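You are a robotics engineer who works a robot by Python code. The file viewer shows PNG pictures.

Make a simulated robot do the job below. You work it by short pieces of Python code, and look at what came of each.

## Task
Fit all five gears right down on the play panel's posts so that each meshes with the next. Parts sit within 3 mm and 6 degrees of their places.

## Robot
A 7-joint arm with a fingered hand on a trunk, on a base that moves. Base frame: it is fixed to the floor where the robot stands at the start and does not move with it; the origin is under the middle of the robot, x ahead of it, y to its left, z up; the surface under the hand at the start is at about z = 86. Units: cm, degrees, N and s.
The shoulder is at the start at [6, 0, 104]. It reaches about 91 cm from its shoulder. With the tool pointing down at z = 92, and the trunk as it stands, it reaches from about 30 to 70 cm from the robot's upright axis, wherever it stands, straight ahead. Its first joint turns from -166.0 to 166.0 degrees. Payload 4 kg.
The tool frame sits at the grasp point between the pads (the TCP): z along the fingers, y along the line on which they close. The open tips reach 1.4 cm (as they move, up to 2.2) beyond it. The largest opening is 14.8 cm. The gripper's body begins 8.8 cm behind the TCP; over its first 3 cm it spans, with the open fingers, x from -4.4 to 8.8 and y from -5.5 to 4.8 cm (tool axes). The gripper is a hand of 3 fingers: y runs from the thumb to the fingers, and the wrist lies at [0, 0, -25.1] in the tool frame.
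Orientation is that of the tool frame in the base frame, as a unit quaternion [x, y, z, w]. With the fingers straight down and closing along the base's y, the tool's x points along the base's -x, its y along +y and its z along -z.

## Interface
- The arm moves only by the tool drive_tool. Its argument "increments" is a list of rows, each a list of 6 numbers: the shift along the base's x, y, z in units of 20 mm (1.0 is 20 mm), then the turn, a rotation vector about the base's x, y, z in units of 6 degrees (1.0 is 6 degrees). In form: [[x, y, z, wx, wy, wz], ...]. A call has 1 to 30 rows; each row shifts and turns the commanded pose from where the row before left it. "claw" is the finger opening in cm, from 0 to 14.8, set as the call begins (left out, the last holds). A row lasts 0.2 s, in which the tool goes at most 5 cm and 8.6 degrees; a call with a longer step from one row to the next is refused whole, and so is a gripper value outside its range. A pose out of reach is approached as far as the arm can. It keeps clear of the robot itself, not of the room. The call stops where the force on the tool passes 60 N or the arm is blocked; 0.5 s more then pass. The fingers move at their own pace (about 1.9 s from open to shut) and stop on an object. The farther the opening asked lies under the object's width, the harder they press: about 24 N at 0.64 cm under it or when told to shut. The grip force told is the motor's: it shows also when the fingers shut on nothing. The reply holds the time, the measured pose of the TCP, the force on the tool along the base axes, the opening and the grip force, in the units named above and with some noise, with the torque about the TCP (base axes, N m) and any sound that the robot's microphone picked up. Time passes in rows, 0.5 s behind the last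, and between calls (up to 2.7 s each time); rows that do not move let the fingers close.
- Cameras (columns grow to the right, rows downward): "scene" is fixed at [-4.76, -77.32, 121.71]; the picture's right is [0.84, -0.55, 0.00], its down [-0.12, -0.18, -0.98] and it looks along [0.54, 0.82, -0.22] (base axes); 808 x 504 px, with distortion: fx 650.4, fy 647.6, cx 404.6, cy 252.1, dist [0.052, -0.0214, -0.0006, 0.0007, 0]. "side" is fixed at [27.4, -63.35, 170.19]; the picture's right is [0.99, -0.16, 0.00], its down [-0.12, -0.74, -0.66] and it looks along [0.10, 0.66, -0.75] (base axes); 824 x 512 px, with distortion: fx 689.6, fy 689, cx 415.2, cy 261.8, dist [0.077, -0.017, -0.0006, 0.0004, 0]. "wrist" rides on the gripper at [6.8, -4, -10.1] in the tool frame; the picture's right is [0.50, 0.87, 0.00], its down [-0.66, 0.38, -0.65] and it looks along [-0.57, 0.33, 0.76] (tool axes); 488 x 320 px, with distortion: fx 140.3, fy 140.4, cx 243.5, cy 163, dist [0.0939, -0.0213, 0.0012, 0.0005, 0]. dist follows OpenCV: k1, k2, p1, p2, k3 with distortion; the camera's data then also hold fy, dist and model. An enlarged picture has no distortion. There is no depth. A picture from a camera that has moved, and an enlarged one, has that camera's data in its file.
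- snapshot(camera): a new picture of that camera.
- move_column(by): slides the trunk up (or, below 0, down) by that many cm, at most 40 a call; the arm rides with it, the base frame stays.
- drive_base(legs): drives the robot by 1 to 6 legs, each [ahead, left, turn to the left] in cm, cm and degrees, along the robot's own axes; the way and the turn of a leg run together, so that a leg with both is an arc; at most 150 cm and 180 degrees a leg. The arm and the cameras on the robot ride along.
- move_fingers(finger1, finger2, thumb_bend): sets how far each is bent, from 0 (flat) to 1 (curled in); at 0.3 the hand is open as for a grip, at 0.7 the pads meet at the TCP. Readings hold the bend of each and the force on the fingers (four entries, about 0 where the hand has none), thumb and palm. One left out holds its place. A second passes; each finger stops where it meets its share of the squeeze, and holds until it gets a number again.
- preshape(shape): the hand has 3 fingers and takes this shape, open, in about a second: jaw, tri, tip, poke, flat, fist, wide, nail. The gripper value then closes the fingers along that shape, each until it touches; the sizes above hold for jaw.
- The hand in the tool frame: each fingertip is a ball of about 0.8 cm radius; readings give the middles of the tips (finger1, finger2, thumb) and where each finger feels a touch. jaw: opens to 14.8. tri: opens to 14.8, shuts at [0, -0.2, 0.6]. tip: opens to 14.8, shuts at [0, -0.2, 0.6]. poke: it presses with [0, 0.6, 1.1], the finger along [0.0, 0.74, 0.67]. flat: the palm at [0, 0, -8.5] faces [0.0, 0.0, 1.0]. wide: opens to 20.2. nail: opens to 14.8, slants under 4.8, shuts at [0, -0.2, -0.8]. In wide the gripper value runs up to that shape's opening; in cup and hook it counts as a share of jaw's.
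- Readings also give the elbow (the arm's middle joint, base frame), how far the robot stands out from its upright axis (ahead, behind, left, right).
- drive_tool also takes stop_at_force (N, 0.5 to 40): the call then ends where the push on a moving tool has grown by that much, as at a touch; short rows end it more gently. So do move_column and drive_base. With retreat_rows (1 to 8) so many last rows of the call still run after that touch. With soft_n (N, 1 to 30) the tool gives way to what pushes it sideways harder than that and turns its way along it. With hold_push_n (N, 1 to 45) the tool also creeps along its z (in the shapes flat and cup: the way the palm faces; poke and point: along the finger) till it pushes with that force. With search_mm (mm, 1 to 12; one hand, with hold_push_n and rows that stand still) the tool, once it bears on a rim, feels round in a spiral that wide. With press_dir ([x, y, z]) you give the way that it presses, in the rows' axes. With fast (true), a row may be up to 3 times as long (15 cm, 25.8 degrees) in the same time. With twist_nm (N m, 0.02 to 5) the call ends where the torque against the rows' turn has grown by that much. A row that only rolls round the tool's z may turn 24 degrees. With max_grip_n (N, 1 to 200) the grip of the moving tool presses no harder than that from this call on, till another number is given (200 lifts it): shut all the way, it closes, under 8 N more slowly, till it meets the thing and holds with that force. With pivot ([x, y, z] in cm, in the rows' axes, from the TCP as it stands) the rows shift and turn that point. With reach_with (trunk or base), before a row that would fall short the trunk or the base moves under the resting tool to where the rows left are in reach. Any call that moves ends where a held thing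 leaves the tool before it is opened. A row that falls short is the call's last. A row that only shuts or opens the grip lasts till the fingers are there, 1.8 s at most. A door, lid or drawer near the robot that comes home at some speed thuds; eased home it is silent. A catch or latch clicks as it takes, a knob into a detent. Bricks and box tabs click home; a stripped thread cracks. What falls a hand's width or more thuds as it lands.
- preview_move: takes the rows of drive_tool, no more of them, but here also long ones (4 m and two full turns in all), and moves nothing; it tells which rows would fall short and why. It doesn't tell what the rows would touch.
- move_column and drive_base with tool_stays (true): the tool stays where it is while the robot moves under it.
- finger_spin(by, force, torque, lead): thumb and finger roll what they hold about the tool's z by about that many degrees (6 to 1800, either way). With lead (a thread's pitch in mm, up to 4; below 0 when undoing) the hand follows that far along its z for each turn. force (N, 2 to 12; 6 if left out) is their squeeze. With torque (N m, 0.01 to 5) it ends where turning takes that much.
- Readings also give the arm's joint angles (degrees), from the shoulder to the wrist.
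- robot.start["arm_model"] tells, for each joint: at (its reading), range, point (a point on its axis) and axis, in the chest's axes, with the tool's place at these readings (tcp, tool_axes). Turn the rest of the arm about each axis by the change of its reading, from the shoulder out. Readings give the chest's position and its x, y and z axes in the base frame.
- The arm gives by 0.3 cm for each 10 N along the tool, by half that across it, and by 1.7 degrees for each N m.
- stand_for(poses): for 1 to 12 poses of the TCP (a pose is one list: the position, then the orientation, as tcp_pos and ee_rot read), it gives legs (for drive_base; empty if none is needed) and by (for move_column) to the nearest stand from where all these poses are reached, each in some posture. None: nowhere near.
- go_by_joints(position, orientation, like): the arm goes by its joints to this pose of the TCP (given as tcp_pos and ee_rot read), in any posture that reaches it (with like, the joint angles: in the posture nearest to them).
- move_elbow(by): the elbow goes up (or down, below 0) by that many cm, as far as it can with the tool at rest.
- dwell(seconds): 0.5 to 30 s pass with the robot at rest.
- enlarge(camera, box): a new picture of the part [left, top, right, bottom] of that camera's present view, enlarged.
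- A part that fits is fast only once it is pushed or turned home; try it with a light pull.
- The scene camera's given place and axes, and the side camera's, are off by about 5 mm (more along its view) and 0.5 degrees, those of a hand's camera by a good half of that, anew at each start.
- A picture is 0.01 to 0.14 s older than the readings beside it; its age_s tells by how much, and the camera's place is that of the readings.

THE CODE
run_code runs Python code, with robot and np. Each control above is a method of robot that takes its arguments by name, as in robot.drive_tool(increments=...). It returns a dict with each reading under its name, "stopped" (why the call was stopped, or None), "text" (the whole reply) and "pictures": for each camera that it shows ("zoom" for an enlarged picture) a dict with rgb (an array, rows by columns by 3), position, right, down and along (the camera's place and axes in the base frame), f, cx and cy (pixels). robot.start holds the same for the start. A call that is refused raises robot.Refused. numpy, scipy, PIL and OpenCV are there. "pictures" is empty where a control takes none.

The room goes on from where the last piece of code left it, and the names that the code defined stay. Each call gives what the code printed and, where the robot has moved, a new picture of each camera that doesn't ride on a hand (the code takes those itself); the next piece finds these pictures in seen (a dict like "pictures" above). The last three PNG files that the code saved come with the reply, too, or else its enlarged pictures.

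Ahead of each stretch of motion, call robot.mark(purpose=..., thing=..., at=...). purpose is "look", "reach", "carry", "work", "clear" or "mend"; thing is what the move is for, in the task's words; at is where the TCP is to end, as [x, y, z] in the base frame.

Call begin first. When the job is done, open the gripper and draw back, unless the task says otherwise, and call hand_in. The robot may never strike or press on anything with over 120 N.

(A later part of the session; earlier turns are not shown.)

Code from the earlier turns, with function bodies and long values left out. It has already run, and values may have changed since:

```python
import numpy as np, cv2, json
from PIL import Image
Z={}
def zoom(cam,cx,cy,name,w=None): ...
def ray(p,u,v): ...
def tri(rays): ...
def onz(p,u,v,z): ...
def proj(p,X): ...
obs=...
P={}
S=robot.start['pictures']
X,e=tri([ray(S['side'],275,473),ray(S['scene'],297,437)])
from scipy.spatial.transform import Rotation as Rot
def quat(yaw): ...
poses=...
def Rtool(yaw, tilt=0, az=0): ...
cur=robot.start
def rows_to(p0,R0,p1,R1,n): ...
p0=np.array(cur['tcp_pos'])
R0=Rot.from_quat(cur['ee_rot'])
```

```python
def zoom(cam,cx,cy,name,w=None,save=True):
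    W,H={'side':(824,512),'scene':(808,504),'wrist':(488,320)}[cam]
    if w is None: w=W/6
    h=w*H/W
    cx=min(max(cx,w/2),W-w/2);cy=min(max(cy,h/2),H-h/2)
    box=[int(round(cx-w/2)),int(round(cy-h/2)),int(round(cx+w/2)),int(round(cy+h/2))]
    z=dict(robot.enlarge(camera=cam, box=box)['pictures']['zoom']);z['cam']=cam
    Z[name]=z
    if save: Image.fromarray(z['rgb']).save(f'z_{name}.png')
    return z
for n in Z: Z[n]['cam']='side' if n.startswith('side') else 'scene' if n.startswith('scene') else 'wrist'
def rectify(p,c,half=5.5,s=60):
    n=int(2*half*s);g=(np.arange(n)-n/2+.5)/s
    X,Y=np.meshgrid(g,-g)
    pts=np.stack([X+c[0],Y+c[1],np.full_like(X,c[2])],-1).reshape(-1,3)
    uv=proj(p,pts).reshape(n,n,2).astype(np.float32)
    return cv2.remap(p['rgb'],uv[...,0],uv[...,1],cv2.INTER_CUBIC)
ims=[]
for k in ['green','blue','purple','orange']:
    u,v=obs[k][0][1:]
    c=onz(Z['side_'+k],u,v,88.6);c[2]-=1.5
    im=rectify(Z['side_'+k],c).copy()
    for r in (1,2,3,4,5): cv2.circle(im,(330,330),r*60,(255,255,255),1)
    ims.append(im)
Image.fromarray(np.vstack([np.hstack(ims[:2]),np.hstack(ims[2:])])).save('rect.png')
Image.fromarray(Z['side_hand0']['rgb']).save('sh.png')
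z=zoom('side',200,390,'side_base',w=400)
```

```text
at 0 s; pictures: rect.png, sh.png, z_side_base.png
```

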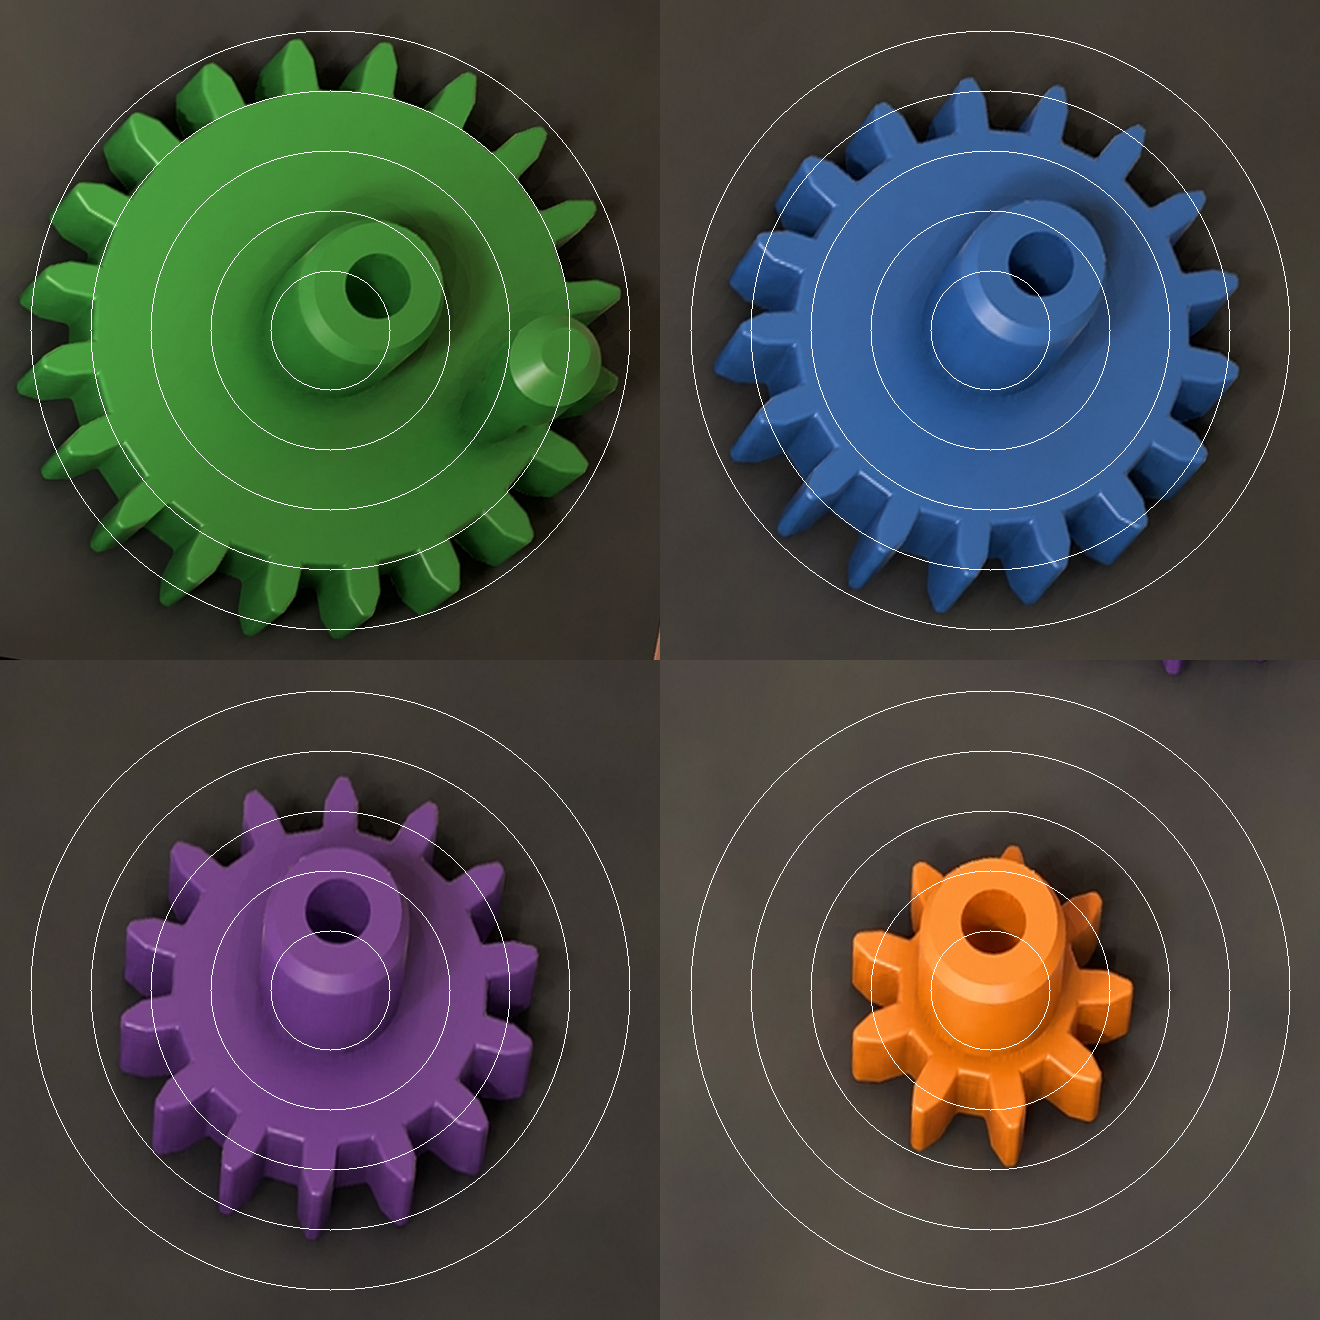

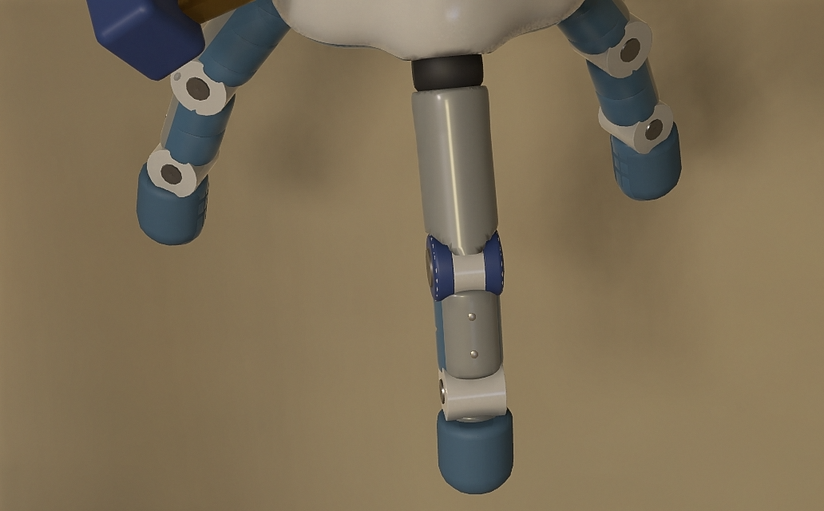

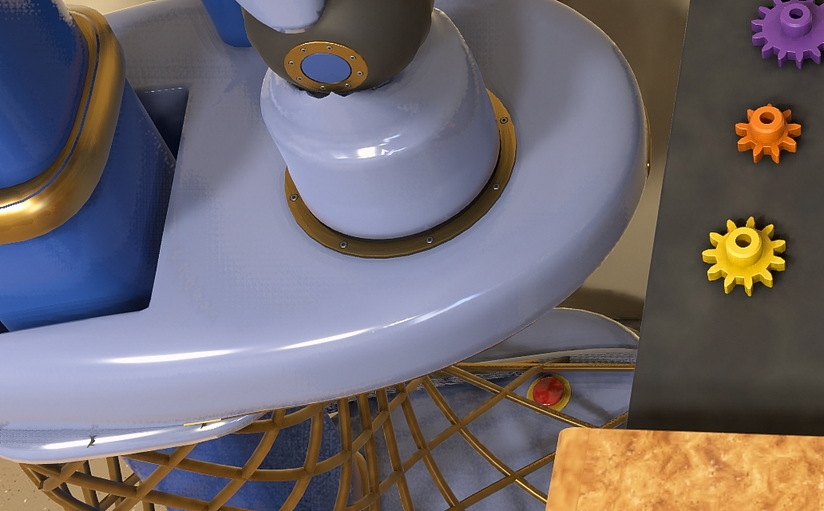

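```python
from scipy.optimize import least_squares
from scipy.ndimage import map_coordinates, gaussian_filter
NT=dict(orange=9,yellow=11,purple=14,blue=17,green=20)
G=dict(m=0.445,add=0.39,ded=0.49,wb=0.26,wp=0.24,wt=0.07,h=1.0,H=2.5,rh=1.2,ch=0.2,ri=0.54,pr=0.49,ph=2.5,pc=0.15)
def outline(k,g):
    N=NT[k];rp=g['m']*N/2;rr=rp-g['ded'];rt=rp+g['add']
    xr=np.sqrt(rr**2-g['wb']**2)
    t=np.array([[xr,-g['wb']],[rp,-g['wp']],[rt,-g['wt']],[rt,g['wt']],[rp,g['wp']],[xr,g['wb']],[rr*np.cos(np.pi/N),rr*np.sin(np.pi/N)]])
    a=2*np.pi*np.arange(N)/N;c,s=np.cos(a)[:,None],np.sin(a)[:,None]
    return np.stack([c*t[:,0]-s*t[:,1],s*t[:,0]+c*t[:,1]],-1).reshape(-1,2)
def circ(r,z,n=48,c=(0,0)):
    a=2*np.pi*np.arange(n)/n
    return np.stack([c[0]+r*np.cos(a),c[1]+r*np.sin(a),np.full(n,z)],-1), np.stack([-np.sin(a),np.cos(a),np.zeros(n)],-1)
def model(k,g,phi0=0.):
    # returns candidate edge points, tangents, kind (0 silhouette, 1 hole rim); phi0: azimuth of the camera in the object frame
    pts=[];tan=[];kind=[]
    def add(p,t,kk=0): pts.append(p);tan.append(t);kind.append(np.full(len(p),kk))
    def sides(r,z0,z1,n):
        for s in (1,-1):
            a=phi0+s*np.pi/2
            add(np.stack([np.full(n,r*np.cos(a)),np.full(n,r*np.sin(a)),z0+(z1-z0)*(np.arange(n)+.5)/n],-1),np.tile([0,0,1.],(n,1)))
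    if k in NT:
        o=outline(k,g);o2=np.roll(o,-1,0);d=o2-o;d/=np.linalg.norm(d,axis=1)[:,None]
        for z in (0,g['h']):
            for f in (.3,.7):
                add(np.c_[o+(o2-o)*f,np.full(len(o),z)],np.c_[d,np.zeros(len(o))])
        for f in (.25,.5,.75): add(np.c_[o,np.full(len(o),g['h']*f)],np.tile([0,0,1.],(len(o),1)))
        add(*circ(g['rh'],g['H']-g['ch']));add(*circ(g['rh']-g['ch'],g['H']));sides(g['rh'],g['h'],g['H']-g['ch'],8)
        add(*circ(g['ri'],g['H'],32),1)
    else:
        add(*circ(g['pr'],0,24));add(*circ(g['pr'],g['ph']-g['pc'],24));add(*circ(g['pr']-g['pc'],g['ph'],24));sides(g['pr'],0,g['ph']-g['pc'],10)
    return np.vstack(pts),np.vstack(tan),np.concatenate(kind)
def faces(k,g):
    if k in NT:
        o=outline(k,g);o2=np.roll(o,-1,0);h=g['h']
        F=[np.c_[o,np.zeros(len(o))],np.c_[o,np.full(len(o),h)]]+[np.array([[*a,0],[*b,0],[*b,h],[*a,h]]) for a,b in zip(o,o2)]
        Hh=[np.vstack([circ(g['rh'],h)[0],circ(g['rh'],g['H']-g['ch'])[0],circ(g['rh']-g['ch'],g['H'])[0]])]
    else:
        F=[];Hh=[np.vstack([circ(g['pr'],0)[0],circ(g['pr'],g['ph']-g['pc'])[0],circ(g['pr']-g['pc'],g['ph'])[0]])]
    return F,Hh
def mask(p,k,g,R,t,S=3):
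    Hh,W=p['rgb'].shape[:2];m=np.zeros((Hh*S,W*S),np.uint8)
    F,Hu=faces(k,g)
    cv=lambda X:np.clip(((proj(p,R.apply(X)+t)+.5)*S-.5)*16,-1e6,1e6).round().astype(np.int32)
    for f in F: cv2.fillPoly(m,[cv(f)],1,shift=4)
    for f in Hu: cv2.fillPoly(m,[cv2.convexHull(cv(f))],1,shift=4)
    return m
def colourness(rgb,k):
    r,g,b=[rgb[...,i].astype(float) for i in range(3)]
    c={'purple':(r+2*b)/3-g,'orange':r-g*.8-b*.4,'yellow':(r+g)/2-1.4*b,'green':g-(r*.7+b*.4),'blue':b-r}.get(k)
    if c is None: c=-(r+g+b)/3
    return c
def measure(p,k,g,R,t,L=6,occ=None,hole=True,thr=3):
    c=R.inv().apply(np.array(p['position'])-t);phi0=np.arctan2(c[1],c[0])
    X,T,kind=model(k,g,phi0);Xw=R.apply(X)+t
    uv=proj(p,Xw);d=proj(p,Xw+R.apply(T)*.01)-uv;ln=np.linalg.norm(d,axis=1);d/=ln[:,None]+1e-12
    n=np.c_[d[:,1],-d[:,0]]
    S=3;m=mask(p,k,g,R,t,S);Hh,W=p['rgb'].shape[:2]
    def ins(q): return map_coordinates(m,[(q[:,1]+.5)*S-.5,(q[:,0]+.5)*S-.5],order=0,mode='nearest')>0
    a,b=ins(uv+n*.8),ins(uv-n*.8)
    sil=(a!=b)&(kind==0);n[a&(kind==0)]*=-1
    sil&=~ins(uv+n*3)&ins(uv-n*2.5)
    hc=proj(p,R.apply([0,0,g['H']])+t)[0]
    fl=(kind==1)&(((uv-hc)*n).sum(1)<0);n[fl]*=-1
    ok=(sil|((kind==1)&hole))&(uv[:,0]>L+2)&(uv[:,0]<W-L-3)&(uv[:,1]>L+2)&(uv[:,1]<Hh-L-3)
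    if occ is not None: ok&=~occ(p,Xw)
    idx=np.where(ok)[0];s=np.arange(-L,L+.01,.25)
    q=uv[idx,None]+n[idx,None]*s[None,:,None]
    C=gaussian_filter(colourness(p['rgb'],k),.7);Y=-gaussian_filter(p['rgb'].astype(float).max(2),.7)
    pr=np.where((kind[idx]==0)[:,None],map_coordinates(C,[q[...,1],q[...,0]],order=3,mode='nearest'),map_coordinates(Y,[q[...,1],q[...,0]],order=3,mode='nearest'))
    gr=-np.gradient(pr,.25,axis=1);j=(gr*np.exp(-.5*(s/(L*.9))**2)).argmax(1);ii=np.arange(len(idx))
    good=(j>1)&(j<len(s)-2)&(gr[ii,j]>thr)
    e=uv[idx]+n[idx]*s[j][:,None]
    return dict(idx=idx[good],e=e[good],n=n[idx][good],phi0=phi0,kind=kind[idx][good],ntot=len(idx))
CAL={c:np.zeros(6) for c in ('side','scene','wrist')}
def cal(p,c=None,extra=None):
    c=CAL[p['cam']] if c is None else c
    M=np.array([p['right'],p['down'],p['along']],float).T
    U,_,Vt=np.linalg.svd(M);M=U@Vt
    pos=np.array(p['position'])+M@c[3:]
    M=M@Rot.from_rotvec(np.radians(c[:3])).as_matrix()
    if extra is not None:
        pos=pos+extra[3:];M=Rot.from_rotvec(np.radians(extra[:3])).as_matrix()@M
    q=dict(p);q.update(position=pos,right=M[:,0],down=M[:,1],along=M[:,2]);return q
def draw(p,k,g,R,t,im=None,col=(255,255,255),sc=1):
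    im=(cv2.resize(p['rgb'],None,fx=sc,fy=sc,interpolation=cv2.INTER_CUBIC) if im is None else im)
    cv=lambda X:np.clip(((proj(p,R.apply(X)+t)+.5)*sc-.5)*16,-1e6,1e6).round().astype(np.int32)
    if k in NT:
        o=outline(k,g)
        L=[np.c_[o,np.full(len(o),g['h'])],circ(g['ri'],g['H'])[0],circ(g['rh'],g['H']-g['ch'])[0]]
    else: L=[circ(g['pr'],0)[0],circ(g['pr']-g['pc'],g['ph'])[0]]
    for X in L: cv2.polylines(im,[cv(X)],True,col,1,cv2.LINE_AA,shift=4)
    return im
def Rz(a): return Rot.from_euler('z',a,degrees=True)
def phase_search(p,k,t,R0=Rot.identity()):
    C=colourness(p['rgb'],k);N=NT[k];rp=G['m']*N/2;a=np.radians(np.arange(0,360,.5))
    X=R0.apply(np.c_[(rp+.1)*np.cos(a),(rp+.1)*np.sin(a),np.full(len(a),G['h']*.6)])+t
    uv=proj(p,X);v=map_coordinates(C,[uv[:,1],uv[:,0]],order=1,mode='nearest')
    return np.degrees(np.angle(((v-v.mean())*np.exp(1j*N*a)).sum()))/N
# first pass: each gear alone in the side picture, to get the shape
init={}
for k in NT:
    p=cal(Z['side_'+k]);t=onz(p,*obs[k][0][1:],88.6)-[0,0,G['H']]
    init[k]=np.array([t[0],t[1],phase_search(p,k,t)]);print(k,init[k].round(2))
ims=[draw(cal(Z['side_'+k]),k,G,Rz(init[k][2]),np.array([*init[k][:2],86.1]))[40:480,170:660] for k in ['green','blue','purple','orange']]
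Image.fromarray(np.vstack([np.hstack(ims[:2]),np.hstack(ims[2:])])).save('ov.png')
```

```text
orange [31.38 -2.11 -0.47]
yellow [ 28.61 -11.95   8.46]
purple [34.73  7.31  9.2 ]
blue [ 73.61  -4.05 -10.33]
green [ 71.15 -24.42   6.86]
at 0 s; pictures: ov.png
```

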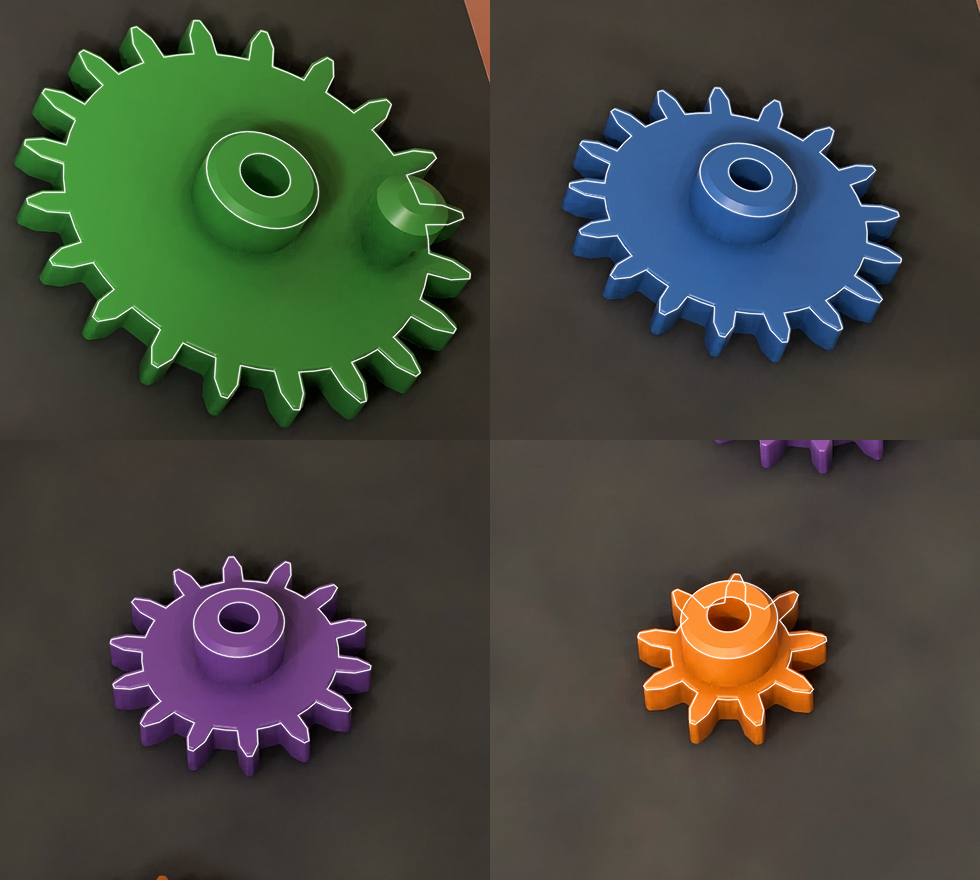

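```python
z=zoom('wrist',248,60,'w0_po2',w=108,save=False)
z=zoom('wrist',203,122,'w0_posts2',w=100,save=False)
z=zoom('wrist',180,162,'w0_blue',save=False)
pobs={k:list(v) for k,v in obs.items()}
pobs['orange'].append(('w0_po',197,91));pobs['purple'].append(('w0_po',291.5,228.5))
for k,uv in dict(p5=(151,58),p4=(178,128),p3=(262,139),p2=(273,204),p1=(335,214),blue=(167,282)).items(): pobs[k].append(('w0_posts',*uv))
tcp0=np.array(robot.start['tcp_pos']);Rs=Rot.from_quat(robot.start['ee_rot'])
FO=[('scene_hand0',2,674.5,397.5),('scene_hand0',0,123.5,385.5),('side_hand0',2,475.5,455.5),('side_hand0',0,171,211),('side_hand0',1,647.5,167)]
dirs=np.array([[np.cos(np.radians(a)),np.sin(np.radians(a)),0] for a in (30,150,270)])
cams=['side','scene','wrist'];SIG=dict(side=np.array([.5,.5,.5,.5,.5,.8]),scene=np.array([.5,.5,.5,.5,.5,.8]),wrist=np.array([.3,.3,.3,.3,.3,.45]))
keys=list(pobs)
def res(x):
    C={c:x[6*i:6*i+6] for i,c in enumerate(cams)};r=[C[c]/SIG[c] for c in cams]
    zg,zp,fr,fz=x[18:22];r.append([(fr-8.35)/.2,(fz-.35)/.2])
    for i,k in enumerate(keys):
        X=np.array([*x[22+2*i:24+2*i],zg if k in NT else zp])
        for n,u,v in pobs[k]: r.append((proj(cal(Z[n],C[Z[n]['cam']]),X)[0]-[u,v])/1.2)
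    for n,j,u,v in FO:
        X=tcp0+Rs.apply(dirs[j]*fr+[0,0,fz]);r.append((proj(cal(Z[n],C[Z[n]['cam']]),X)[0]-[u,v])/3)
    return np.concatenate(r)
x0=np.r_[np.zeros(18),88.8,91.6,8.3,.35,np.concatenate([P[k][:2] for k in keys])]
s=least_squares(res,x0);x=s.x;cov=np.linalg.inv(s.jac.T@s.jac);sd=np.sqrt(np.diag(cov))
print(s.cost,np.round(s.fun[20:],1))
for i,c in enumerate(cams): CAL[c]=x[6*i:6*i+6].copy();print(c,CAL[c].round(2),sd[6*i:6*i+6].round(2))
print(x[18:22].round(2),sd[18:22].round(2))
for i,k in enumerate(keys): P[k]=np.array([*x[22+2*i:24+2*i],x[18] if k in NT else x[19]]);print(k,P[k].round(2),sd[22+2*i:24+2*i].round(2))
```

```text
3.922634369125742 [ 0.  -0.1 -0.   0.2 -0.2 -0.  -0.3 -0.1  0.2 -0.1 -0.1  0.1 -0.1 -0.1
  0.1  0.   0.1 -0.1  0.1 -0.   0.5 -0.8 -0.1 -0.1  0.2  0.   0.   0.
 -0.2 -0.  -0.3  0.2 -0.1  0.1 -0.   0.2 -0.   0.6  0.1  0.3 -0.2 -0.2
  0.2  0.5  0.1  0.1 -0.1  0.1  0.2  0.   0.3 -0.  -0.3 -0.3 -0.4 -0.6
  0.3 -0.4  0.   0.3  0.2  0.2  0.1  0.  -0.5 -0.2]
side [ 0.27  0.13 -0.02  0.18 -0.16  0.07] [0.2  0.17 0.14 0.27 0.32 0.51]
scene [-0.16 -0.44 -0.19 -0.06 -0.31 -0.3 ] [0.08 0.17 0.07 0.27 0.22 0.54]
wrist [ 0.06 -0.11  0.01 -0.31  0.07  0.15] [0.23 0.22 0.21 0.18 0.2  0.19]
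[88.22 91.04  8.39  0.41] [0.27 0.26 0.06 0.17]
purple [35.31  8.46 88.22] [0.09 0.17]
orange [31.91 -1.08 88.22] [0.08 0.15]
yellow [ 29.1  -11.04  88.22] [0.09 0.15]
blue [74.57 -3.02 88.22] [0.28 0.21]
green [ 72.   -23.63  88.22] [0.27 0.23]
p1 [54.63  9.16 91.04] [0.16 0.19]
p2 [56.61  3.56 91.04] [0.16 0.17]
p3 [50.84  0.31 91.04] [0.13 0.16]
p4 [53.43 -6.26 91.04] [0.14 0.16]
p5 [48.77 -9.57 91.04] [0.12 0.16]
at 0 s; pictures: 065_zoom.png, 066_zoom.png, 067_zoom.png
```

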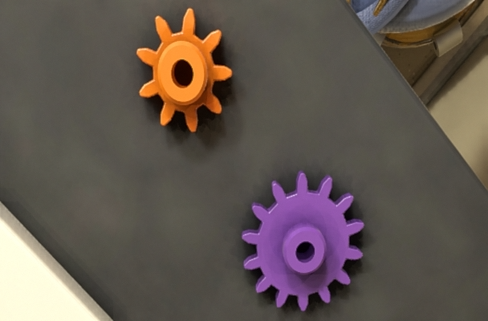

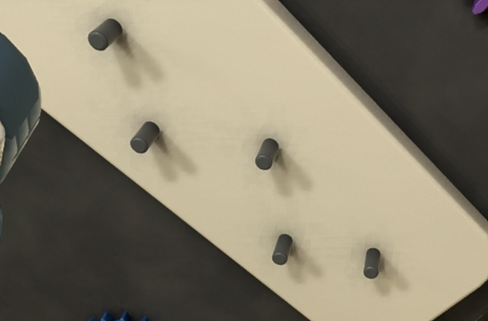

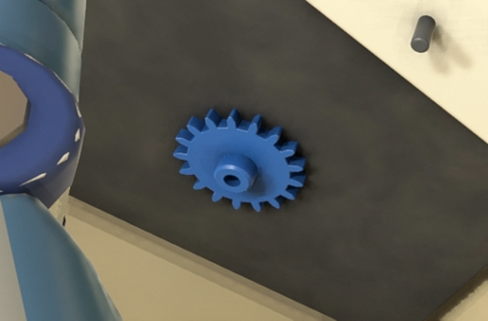

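```python
GK=list(G)
V={'cal_'+c:CAL[c].copy() for c in cams}
V['G']=np.array([G[k] for k in GK]);V['G'][0]=0.452
V['zt']=np.array([88.22-2.5]);V['zp']=np.array([91.04-2.5]);V['fing']=np.array([8.39,.4])
for k in NT:
    t=np.array([*P[k][:2],V['zt'][0]]);V[k]=np.array([*t[:2],phase_search(cal(Z['side_'+k]),k,t)])
for k in ['p1','p2','p3','p4','p5']: V[k]=P[k][:2].copy()
V['pose0']=np.zeros(6)
PRI={'cal_'+c:(np.zeros(6),SIG[c]) for c in cams}
PRI['G']=(V['G'].copy(),np.array([.02,.05,.05,.03,.03,.03,.1,.2,.1,.05,.05,.05,.2,.05]))
PRI['fing']=(np.array([8.35,.35]),np.array([.2,.2]))
PS=np.array([.1,.1,.1,.06,.06,.06])
PRI['pose0']=(np.zeros(6),PS)
for n in Z:
    if n.startswith('w0'): Z[n]['pose']='pose0'
def getG(V): return dict(zip(GK,V['G']))
def getcam(V,n):
    p=Z[n];return cal(p,V['cal_'+p['cam']],V[p['pose']] if p['cam']=='wrist' else None)
def getpose(V,name):
    k=name.split('@')[0];v=V[name]
    if k not in NT: return k,Rot.identity(),np.array([v[0],v[1],V['zp'][0]])
    if '@' not in name: return k,Rz(v[2]),np.array([v[0],v[1],V['zt'][0]])
    return k,Rot.from_rotvec([v[4],v[5],0],degrees=True)*Rz(v[3]),np.array(v[:3])
def deps(n,name):
    p=Z[n];d={'cal_'+p['cam'],'G',name,'zt','zp'}
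    if p['cam']=='wrist': d.add(p['pose'])
    return d
OCC={}
def solve(V,OB,free,extra=(),Ls=(6,4,3),verbose=True):
    V={k:v.copy() for k,v in V.items()}
    for L in Ls:
        g=getG(V);blocks=[]
        for n,name in OB:
            k,R,t=getpose(V,name);m=measure(getcam(V,n),k,g,R,t,L=L,occ=OCC.get((n,name),OCC.get(n)),hole=not Z[n].get('nohole'))
            if len(m['idx'])<5: continue
            w=1/(0.5*max(1,np.sqrt(len(m['idx'])/25)))
            def f(V,n=n,name=name,m=m,w=w):
                k,R,t=getpose(V,name);X=model(k,getG(V),m['phi0'])[0][m['idx']]
                return ((proj(getcam(V,n),R.apply(X)+t)-m['e'])*m['n']).sum(1)
            blocks.append((f,deps(n,name),w,(n,name,m['ntot'])))
        for k in free:
            if k in PRI: blocks.append((lambda V,k=k:(V[k]-PRI[k][0])/PRI[k][1],{k},None,None))
        for f,d in extra: blocks.append((f,d,None,None))
        off={};o=0
        for k in free: off[k]=o;o+=len(V[k])
        for it in range(4):
            A=np.eye(o)*1e-6;b=np.zeros(o)
            for f,d,w,_ in blocks:
                r=np.asarray(f(V));J=np.zeros((len(r),o))
                for k in d:
                    if k not in off: continue
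                    for j in range(len(V[k])):
                        V[k][j]+=1e-4;J[:,off[k]+j]=(np.asarray(f(V))-r)/1e-4;V[k][j]-=1e-4
                W=np.ones(len(r)) if w is None else w*w/(1+(r/max(.8,L/4))**2)
                A+=J.T@(J*W[:,None]);b+=J.T@(r*W)
            dx=-np.linalg.solve(A,b)
            for k in free: V[k]+=dx[off[k]:off[k]+len(V[k])]
    sd=np.sqrt(np.diag(np.linalg.inv(A)));SD={k:sd[off[k]:off[k]+len(V[k])] for k in free}
    if verbose:
        print('; '.join(f"{i[0]}/{i[1]} {len(f(V))}/{i[2]} {np.median(np.abs(f(V))):.2f}" for f,d,w,i in blocks if i))
        for k in free: print(k,V[k].round(3),SD[k].round(2))
    return V
def fing0(V):
    r=[]
    for n,j,u,v in FO:
        e=V['pose0'];X=Rot.from_rotvec(e[:3],degrees=True).apply(tcp0+Rs.apply(dirs[j]*V['fing'][0]+[0,0,V['fing'][1]])-S['wrist']['position'])+S['wrist']['position']+e[3:]
        r.append((proj(getcam(V,n),X)[0]-[u,v])/2)
    return np.concatenate(r)
EX=[(fing0,{'pose0','fing','cal_side','cal_scene'})]
OB=[('side_'+k,k) for k in NT]+[('scene_po','purple'),('scene_po','orange'),('scene_yellow','yellow'),('scene_blue','blue'),('scene_green','green')]
OB+=[('side_p12',k) for k in ('p1','p2','p3')]+[('side_p345',k) for k in ('p4','p5')]+[(n,f'p{i}') for n in ('scene_posts','w0_posts2') for i in range(1,6)]
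OB+=[('w0_po2','purple'),('w0_po2','orange'),('w0_blue','blue')]
import time;t0=time.time()
V=solve(V,OB,list(V),EX,Ls=(5,3));print(time.time()-t0, {k:round(float(v),3) for k,v in getG(V).items()})
```

```text
side_orange/orange 153/153 0.20; side_yellow/yellow 193/193 0.27; side_purple/purple 229/229 0.17; side_blue/blue 248/248 0.15; side_green/green 312/322 0.21; scene_po/purple 179/183 0.17; scene_po/orange 150/150 0.31; scene_yellow/yellow 163/163 0.25; scene_blue/blue 213/213 0.18; scene_green/green 145/228 0.19; side_p12/p1 53/53 0.14; side_p12/p2 53/53 0.17; side_p12/p3 50/50 0.17; side_p345/p4 49/49 0.13; side_p345/p5 48/48 0.13; scene_posts/p1 53/53 0.12; scene_posts/p2 53/53 0.13; scene_posts/p3 52/52 0.11; scene_posts/p4 52/52 0.11; scene_posts/p5 54/54 0.12; w0_posts2/p1 55/55 0.23; w0_posts2/p2 55/55 0.17; w0_posts2/p3 50/50 0.15; w0_posts2/p4 53/53 0.17; w0_posts2/p5 50/50 0.16; w0_po2/purple 334/334 0.23; w0_po2/orange 310/310 0.38; w0_blue/blue 253/253 0.14
cal_side [ 0.238  0.038 -0.001  0.311 -0.205  0.008] [0.04 0.1  0.11 0.18 0.17 0.49]
cal_scene [-0.202 -0.492 -0.18   0.012 -0.382 -0.397] [0.01 0.15 0.03 0.24 0.2  0.52]
cal_wrist [ 0.012 -0.137  0.009 -0.271 -0.073  0.223] [0.11 0.13 0.13 0.07 0.12 0.15]
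G [0.451 0.375 0.51  0.274 0.26  0.085 0.939 2.383 1.195 0.155 0.535 0.491
 2.4   0.102] [0.   0.01 0.01 0.01 0.   0.   0.01 0.01 0.01 0.01 0.   0.   0.02 0.01]
zt [85.863] [0.27]
zp [88.64] [0.26]
fing [8.399 0.382] [0.06 0.16]
orange [31.855 -1.112 -0.161] [0.07 0.09 0.18]
yellow [ 29.058 -11.066   8.225] [0.09 0.12 0.17]
purple [35.252  8.428  9.174] [0.07 0.1  0.16]
blue [ 74.5    -3.062 -10.365] [0.24 0.15 0.16]
green [ 71.958 -23.655   6.955] [0.23 0.2  0.16]
p1 [54.605  9.184] [0.13 0.11]
p2 [56.587  3.571] [0.14 0.11]
p3 [50.81  0.31] [0.11 0.1 ]
p4 [53.401 -6.282] [0.12 0.12]
p5 [48.737 -9.602] [0.1  0.12]
pose0 [ 0.003  0.025 -0.035 -0.004 -0.001 -0.008] [0.09 0.09 0.09 0.06 0.06 0.06]
6.91490912437439 {'m': 0.451, 'add': 0.375, 'ded': 0.51, 'wb': 0.274, 'wp': 0.26, 'wt': 0.085, 'h': 0.939, 'H': 2.383, 'rh': 1.195, 'ch': 0.155, 'ri': 0.535, 'pr': 0.491, 'ph': 2.4, 'pc': 0.102}
at 0 s; pictures: none, as the robot has not moved
```

```python
G=getG(V)
CMD=dict(p=np.array([36.82,4.35,119.63]),R=Rot.from_quat([0,1,0,0]))
LOG=[]
def show(r,keys=('clock','stopped','tcp_pos','ee_rot','force','moment','finger_gap','grasp_force','bend','finger forces','fingertips','joint angles','chest position')):
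    print({k:(np.round(r[k],3).tolist() if not isinstance(r.get(k),(str,type(None))) else r.get(k)) for k in keys if k in r})
def path_rows(pts,R1=None,vmax=3.5,wmax=6.,n=None,rspan=(0,1)):
    # smooth path from the commanded pose through control points (Bezier), eased at both ends
    p0,R0=CMD['p'],CMD['R'];R1=R0 if R1 is None else R1
    C=np.array([p0]+[np.array(q,float) for q in pts]);from scipy.special import comb
    u=np.linspace(0,1,400);d=len(C)-1
    B=sum(comb(d,i)*(u**i*(1-u)**(d-i))[:,None]*C[i] for i in range(d+1))
    s=np.r_[0,np.cumsum(np.linalg.norm(np.diff(B,axis=0),axis=1))];rv=(R1*R0.inv()).as_rotvec(degrees=True)
    if n is None: n=int(max(2,np.ceil(1.5*s[-1]/vmax),np.ceil(1.5*np.linalg.norm(rv)/wmax/(rspan[1]-rspan[0]))))
    t=np.arange(n+1)/n;e=3*t**2-2*t**3
    Pp=np.stack([np.interp(e*s[-1],s,B[:,i]) for i in range(3)],-1) if s[-1]>1e-9 else np.tile(p0,(n+1,1))
    tr=np.clip((t-rspan[0])/(rspan[1]-rspan[0]),0,1);er=3*tr**2-2*tr**3
    return [[*map(float,(Pp[i+1]-Pp[i])/2),*map(float,rv*(er[i+1]-er[i])/6)] for i in range(n)]
def run(rows,**kw):
    r=robot.drive_tool(increments=rows,**kw)
    for w in rows:
        CMD['p']=CMD['p']+2*np.array(w[:3]);CMD['R']=Rot.from_rotvec(6*np.array(w[3:]),degrees=True)*CMD['R']
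    LOG.append(r);print(r['text'].replace('\n',' | '))
    print('cmd',CMD['p'].round(2),'meas-cmd',(np.array(r['tcp_pos'])-CMD['p']).round(2),(Rot.from_quat(r['ee_rot'])*CMD['R'].inv()).as_rotvec(degrees=True).round(2))
    return r
tgt=[V['purple'][0],V['purple'][1],92.5]
rows=path_rows([[tgt[0],tgt[1],104],tgt])
print(robot.preview_move(increments=rows)['text'])
robot.mark(purpose='reach',thing='purple gear',at=[float(tgt[0]),float(tgt[1]),88.9])
r=run(rows,claw=3.6)
for i in range(3):
    q=robot.snapshot(camera='wrist');print({k:v for k,v in q.items() if k!='pictures'}, q['pictures']['wrist']['position'],q['pictures']['wrist']['along'])
Image.fromarray(cv2.resize(q['pictures']['wrist']['rgb'],None,fx=2,fy=2,interpolation=cv2.INTER_CUBIC)).save('w.png')
def zat(cam,X,name,w=None,save=True):
    p=dict(robot.snapshot(camera=cam)['pictures'][cam]) if cam=='wrist' else dict(S[cam]);p['cam']=cam
    u,v=proj(cal(p,V['cal_'+cam]),X)[0]
    return zoom(cam,u,v,name,w,save)
zat('side',[tgt[0],tgt[1],89.5],'side_h1');zat('scene',[tgt[0],tgt[1],90],'scene_h1')
```

```text
every row is in reach
fingertips at the last pose, as now bent (base frame): [[28.1, 12.5, 91.8], [42.3, 12.5, 91.8], [35.2, 0.2, 91.8]]
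clock: 2.9 | tcp_pos: [35.12, 8.45, 92.33] | ee_rot: [-0.001, 1.0, -0.001, -0.001] | force: [0.0, 0.5, -0.8] | moment: [0.0, 0.01, 0.01] | finger_gap: 3.44 | grasp_force: 0.2 | shape: jaw | bend: [0.61, 0.61, 0.61] | finger forces: [0.0, 0.0, 0.0, 0.1, 0.0, 0.0] | fingertips: [[2.22, 1.28, 0.55], [-2.2, 1.33, 0.63], [-0.07, -2.62, 0.58]] | joint angles: [-0.8, 2.0, 15.6, 132.6, -0.8, 45.6, -73.1] | elbow: [10.72, 0.8, 137.39] | joints allow a turn about the tool's z of: [240.0, -100.0] | trunk travel left (down, up): [-47.5, 11.5] | robot x, y, heading: [0.26, -0.01, -0.0] | stands out: [41.3, 34.4, 32.0, 31.2] | chest position: [0.07, 0.05, 104.1] | chest axes: [[1.0, 0.0, -0.0001], [0.0, 1.0, -0.0001], [0.0001, 0.0001, 1.0]]
cmd [35.25  8.43 92.5 ] meas-cmd [-0.13  0.02 -0.17] [-0.11  0.11  0.11]
{'stopped': None, 'text': 'taken', 'taken': ''} [ 28.35   4.57 102.36] [ 0.5649  0.3257 -0.7582]
{'stopped': None, 'text': 'taken', 'taken': ''} [ 28.35   4.57 102.36] [ 0.565   0.3257 -0.7581]
{'stopped': None, 'text': 'taken', 'taken': ''} [ 28.35   4.57 102.36] [ 0.5651  0.3257 -0.758 ]
at 3 s; pictures: scene, side, w.png, z_side_h1.png, z_scene_h1.png
```

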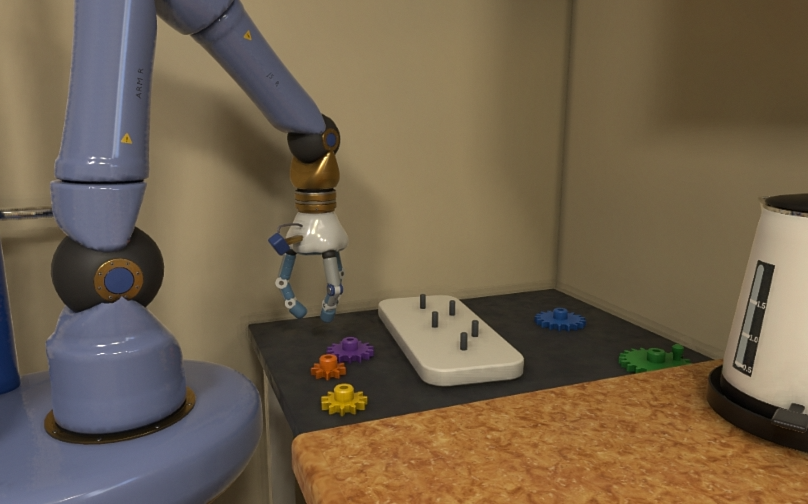

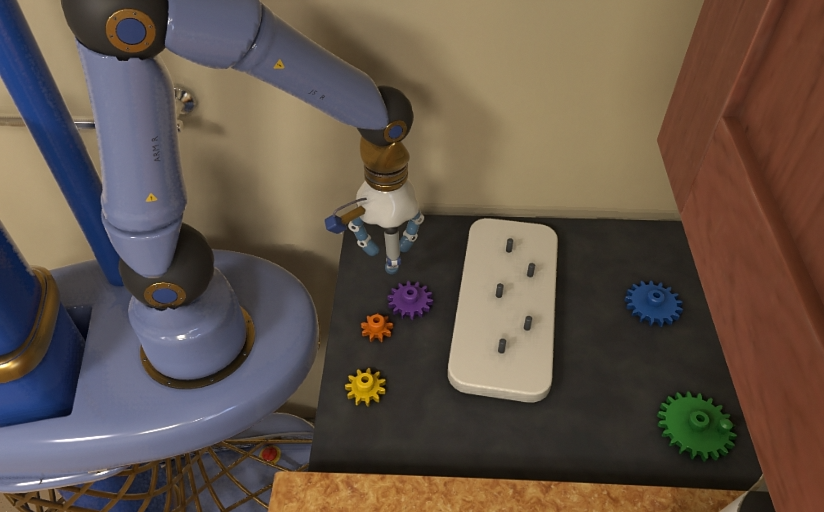

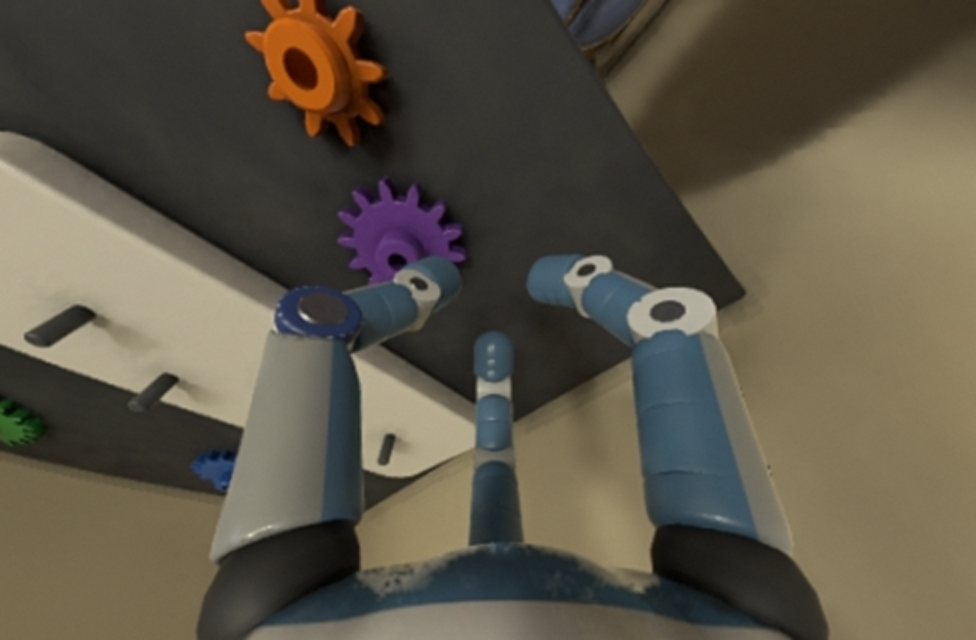

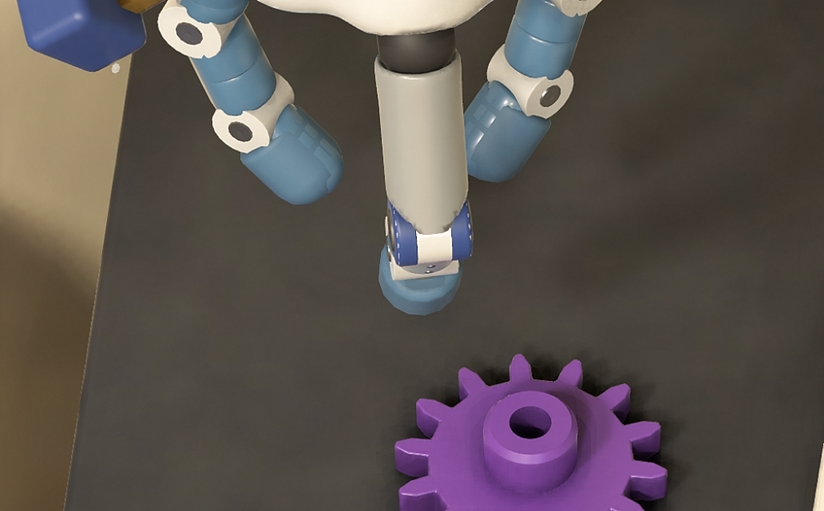

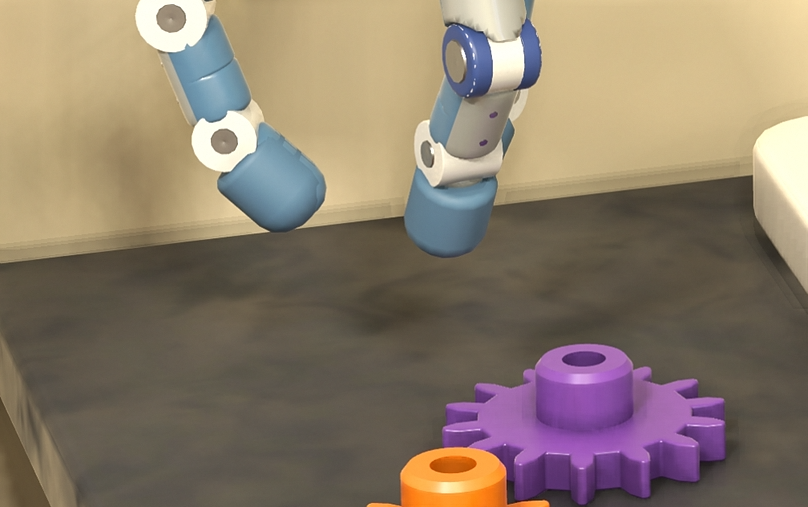

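```python
# new purple estimate
X=onz(getcam(V,'side_h1'),530,423,V['zt'][0]+G['H']);print(X)
zat('side',X-[0,0,1],'side_purple1');zat('scene',X-[0,0,1],'scene_purple1',save=False)
t=X-[0,0,G['H']]
V['purple_old']=V['purple'].copy();NT['purple_old']=14
_col=colourness
def colourness(rgb,k): return _col(rgb,k.split('_')[0])
OB=[(n,'purple_old' if k=='purple' else k) for n,k in OB]
V['purple']=np.array([t[0],t[1],phase_search(getcam(V,'side_purple1'),'purple',t)]);print(V['purple'])
# check the rest for movement
for k in ['orange','yellow','blue','green','p1','p3','p5']:
    kk,R,t=getpose(V,k);zat('side',t+[0,0,1],'chk',save=False)
    V2=solve(V,[('chk',k)],[k],Ls=(6,3),verbose=False);m=measure(getcam(V,'chk'),kk,G,R,t,L=3)
    print(k,(V2[k]-V[k]).round(2),len(m['idx']),m['ntot'])
def wz(name,X,pose,w=None,save=False):
    z=zat('wrist',X,name,w,save);z['pose']=pose
    if pose not in V: V[pose]=np.zeros(6);PRI[pose]=(np.zeros(6),PS)
    return z
wz('w1_purple',X-[0,0,1.2],'pose1',w=120);wz('w1_orange',[*V['orange'][:2],87],'pose1',w=130);wz('w1_p45',[51,-8,89.5],'pose1',w=130);wz('w1_p1',[*V['p1'],89.5],'pose1')
ims=[]
for n,ks in [('w1_purple',['purple']),('w1_orange',['orange']),('w1_p45',['p4','p5']),('w1_p1',['p1'])]:
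    im=None
    for k in ks: im=draw(getcam(V,n),k,G,*getpose(V,k)[1:],im=im,sc=1)
    ims.append(im[:320,:488])
print([i.shape for i in ims])
def grid(ims,name,nc=2):
    h=max(i.shape[0] for i in ims);w=max(i.shape[1] for i in ims);nr=-(-len(ims)//nc)
    out=np.zeros((nr*h,nc*w,3),np.uint8)
    for j,i in enumerate(ims): out[j//nc*h:j//nc*h+i.shape[0],j%nc*w:j%nc*w+i.shape[1]]=i
    Image.fromarray(out).save(name)
grid(ims,'ov.png')
```

```text
[37.63764817  3.32525432 88.24600869]
[37.63764817  3.32525432  9.23201944]
orange [ 0.   -0.   -0.05] 150 150
yellow [-0.    0.01 -0.05] 190 190
blue [ 0.    0.   -0.01] 250 250
green [-0.   -0.01  0.02] 310 319
p1 [-0.  0.] 53 53
p3 [ 0. -0.] 51 51
p5 [0. 0.] 48 48
[(320, 488, 3), (320, 488, 3), (320, 488, 3), (320, 488, 3)]
at 3 s; pictures: z_side_purple1.png, ov.png
```

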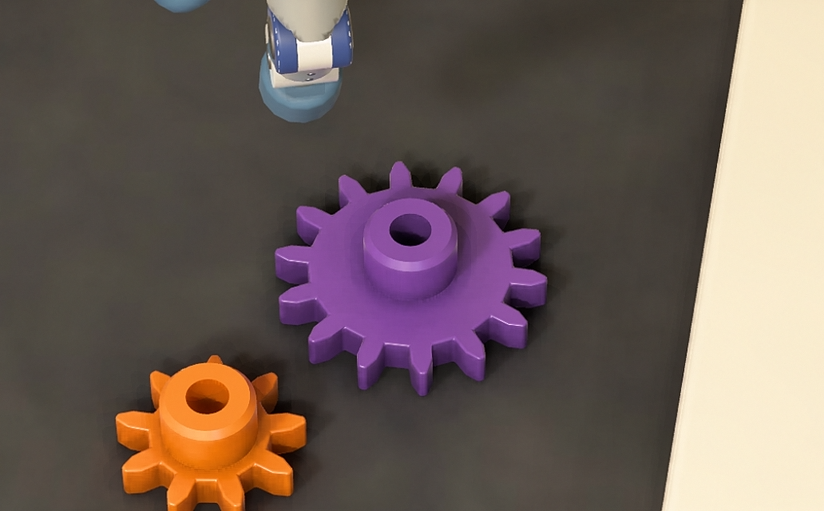

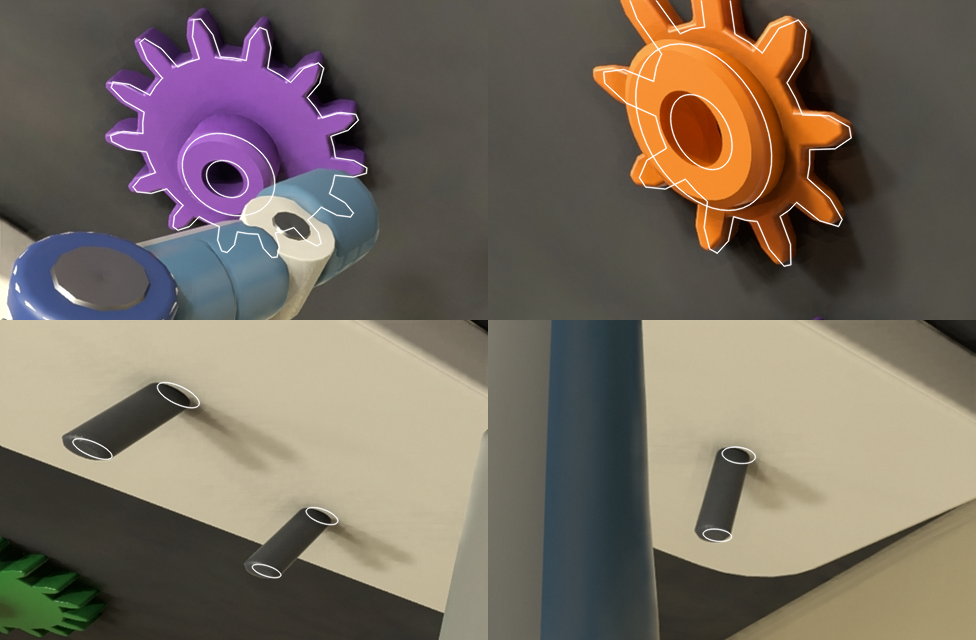

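```python
def hand_caps(p_tcp,R,rt):
    caps=[]
    for d in dirs:
        ch=[d*(rt+.1)+[0,0,.45],d*(rt+1.5)+[0,0,-1.1],d*(rt*.6+3.75)+[0,0,-4.1],d*3.9+[0,0,-9]]
        ch=[p_tcp+R.apply(c) for c in ch]
        caps+=[(ch[0],ch[1],1.2),(ch[1],ch[2],1.3),(ch[2],ch[3],1.35)]
    caps.append((p_tcp+R.apply([0,0,-13]),p_tcp+R.apply([0,0,-16]),4.6))
    return caps
def make_occ(caps):
    def occ(p,X):
        o=np.array(p['position']);D=X-o;Ln=np.linalg.norm(D,axis=1);D=D/Ln[:,None];out=np.zeros(len(X),bool)
        for a,b,r in caps:
            for s in np.linspace(0,1,9):
                c=a+(b-a)*s-o;tt=D@c
                out|=((c@c-tt**2)<r*r)&(tt>0)&(tt<Ln+.3)
        return out
    return occ
def state(r): return np.array(r['tcp_pos']),Rot.from_quat(r['ee_rot']),float(np.linalg.norm(np.array(r['fingertips'])[:,:2],axis=1).mean())
oc=make_occ(hand_caps(*state(LOG[-1])))
for n in ['w1_purple','w1_orange','w1_p45','w1_p1']: OCC[n]=oc
OB+=[('side_purple1','purple'),('scene_purple1','purple'),('w1_purple','purple'),('w1_orange','orange'),('w1_p45','p4'),('w1_p45','p5'),('w1_p1','p1')]
V=solve(V,OB,list(V),EX,Ls=(10,6,3));G=getG(V)
pt,R,rt=state(LOG[-1]);ims=[]
for n in ['side_h1','scene_h1']:
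    p=getcam(V,n);im=p['rgb'].copy()
    for d in dirs:
        X=pt+R.apply(d*rt+[0,0,.59]);uv=proj(p,X)[0];rad=p['f']*.8/((X-p['position'])@p['along'])
        cv2.circle(im,tuple((uv*16).astype(int)),int(rad*16),(255,255,255),1,cv2.LINE_AA,shift=4)
    ims.append(im[:360,130:650])
grid(ims,'ov.png')
```

```text
side_orange/orange 155/155 0.23; side_yellow/yellow 188/188 0.25; side_purple/purple_old 226/226 0.23; side_blue/blue 250/250 0.23; side_green/green 312/322 0.22; scene_po/purple_old 181/182 0.04; scene_po/orange 148/148 0.46; scene_yellow/yellow 164/164 0.28; scene_blue/blue 213/213 0.19; scene_green/green 144/227 0.07; side_p12/p1 53/53 0.02; side_p12/p2 53/53 0.03; side_p12/p3 52/52 0.24; side_p345/p4 49/49 0.22; side_p345/p5 48/48 0.22; scene_posts/p1 52/52 0.02; scene_posts/p2 52/52 0.13; scene_posts/p3 53/53 0.20; scene_posts/p4 53/53 0.22; scene_posts/p5 52/52 0.21; w0_posts2/p1 55/55 0.18; w0_posts2/p2 56/56 0.21; w0_posts2/p3 52/52 0.23; w0_posts2/p4 55/55 0.23; w0_posts2/p5 53/53 0.22; w0_po2/purple_old 336/336 0.20; w0_po2/orange 308/308 0.39; w0_blue/blue 247/247 0.19; side_purple1/purple 220/220 0.18; scene_purple1/purple 173/186 0.21; w1_purple/purple 144/144 0.25; w1_orange/orange 150/153 0.25; w1_p45/p4 42/52 0.06; w1_p45/p5 53/53 0.12; w1_p1/p1 53/53 0.04
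cal_side [ 0.233  0.042 -0.002  0.321 -0.201  0.122] [0.03 0.1  0.11 0.18 0.13 0.29]
cal_scene [-0.197 -0.485 -0.187  0.026 -0.405 -0.272] [0.01 0.14 0.03 0.23 0.16 0.27]
cal_wrist [-0.034 -0.119  0.02  -0.272 -0.09   0.234] [0.07 0.11 0.12 0.06 0.11 0.13]
G [0.45  0.375 0.509 0.274 0.263 0.086 0.935 2.372 1.188 0.133 0.535 0.49
 2.39  0.096] [0.   0.01 0.01 0.   0.   0.   0.   0.01 0.01 0.01 0.   0.   0.01 0.01]
zt [85.95] [0.18]
zp [88.715] [0.18]
fing [8.384 0.37 ] [0.04 0.16]
orange [31.871 -1.174 -0.124] [0.06 0.08 0.16]
yellow [ 29.081 -11.105   8.165] [0.07 0.09 0.16]
purple [37.64   3.282  9.219] [0.06 0.08 0.15]
blue [ 74.429  -3.124 -10.372] [0.12 0.13 0.15]
green [ 71.893 -23.675   6.961] [0.13 0.15 0.15]
p1 [54.578  9.102] [0.08 0.1 ]
p2 [56.553  3.498] [0.08 0.1 ]
p3 [50.79   0.245] [0.07 0.09]
p4 [53.373 -6.335] [0.08 0.1 ]
p5 [48.721 -9.646] [0.07 0.09]
pose0 [-0.049  0.032 -0.042  0.005 -0.053 -0.011] [0.07 0.07 0.07 0.04 0.05 0.06]
purple_old [35.261  8.339  9.177] [0.06 0.08 0.16]
pose1 [ 0.063 -0.008  0.008 -0.01   0.052  0.003] [0.07 0.07 0.07 0.04 0.05 0.06]
at 3 s; pictures: ov.png
```

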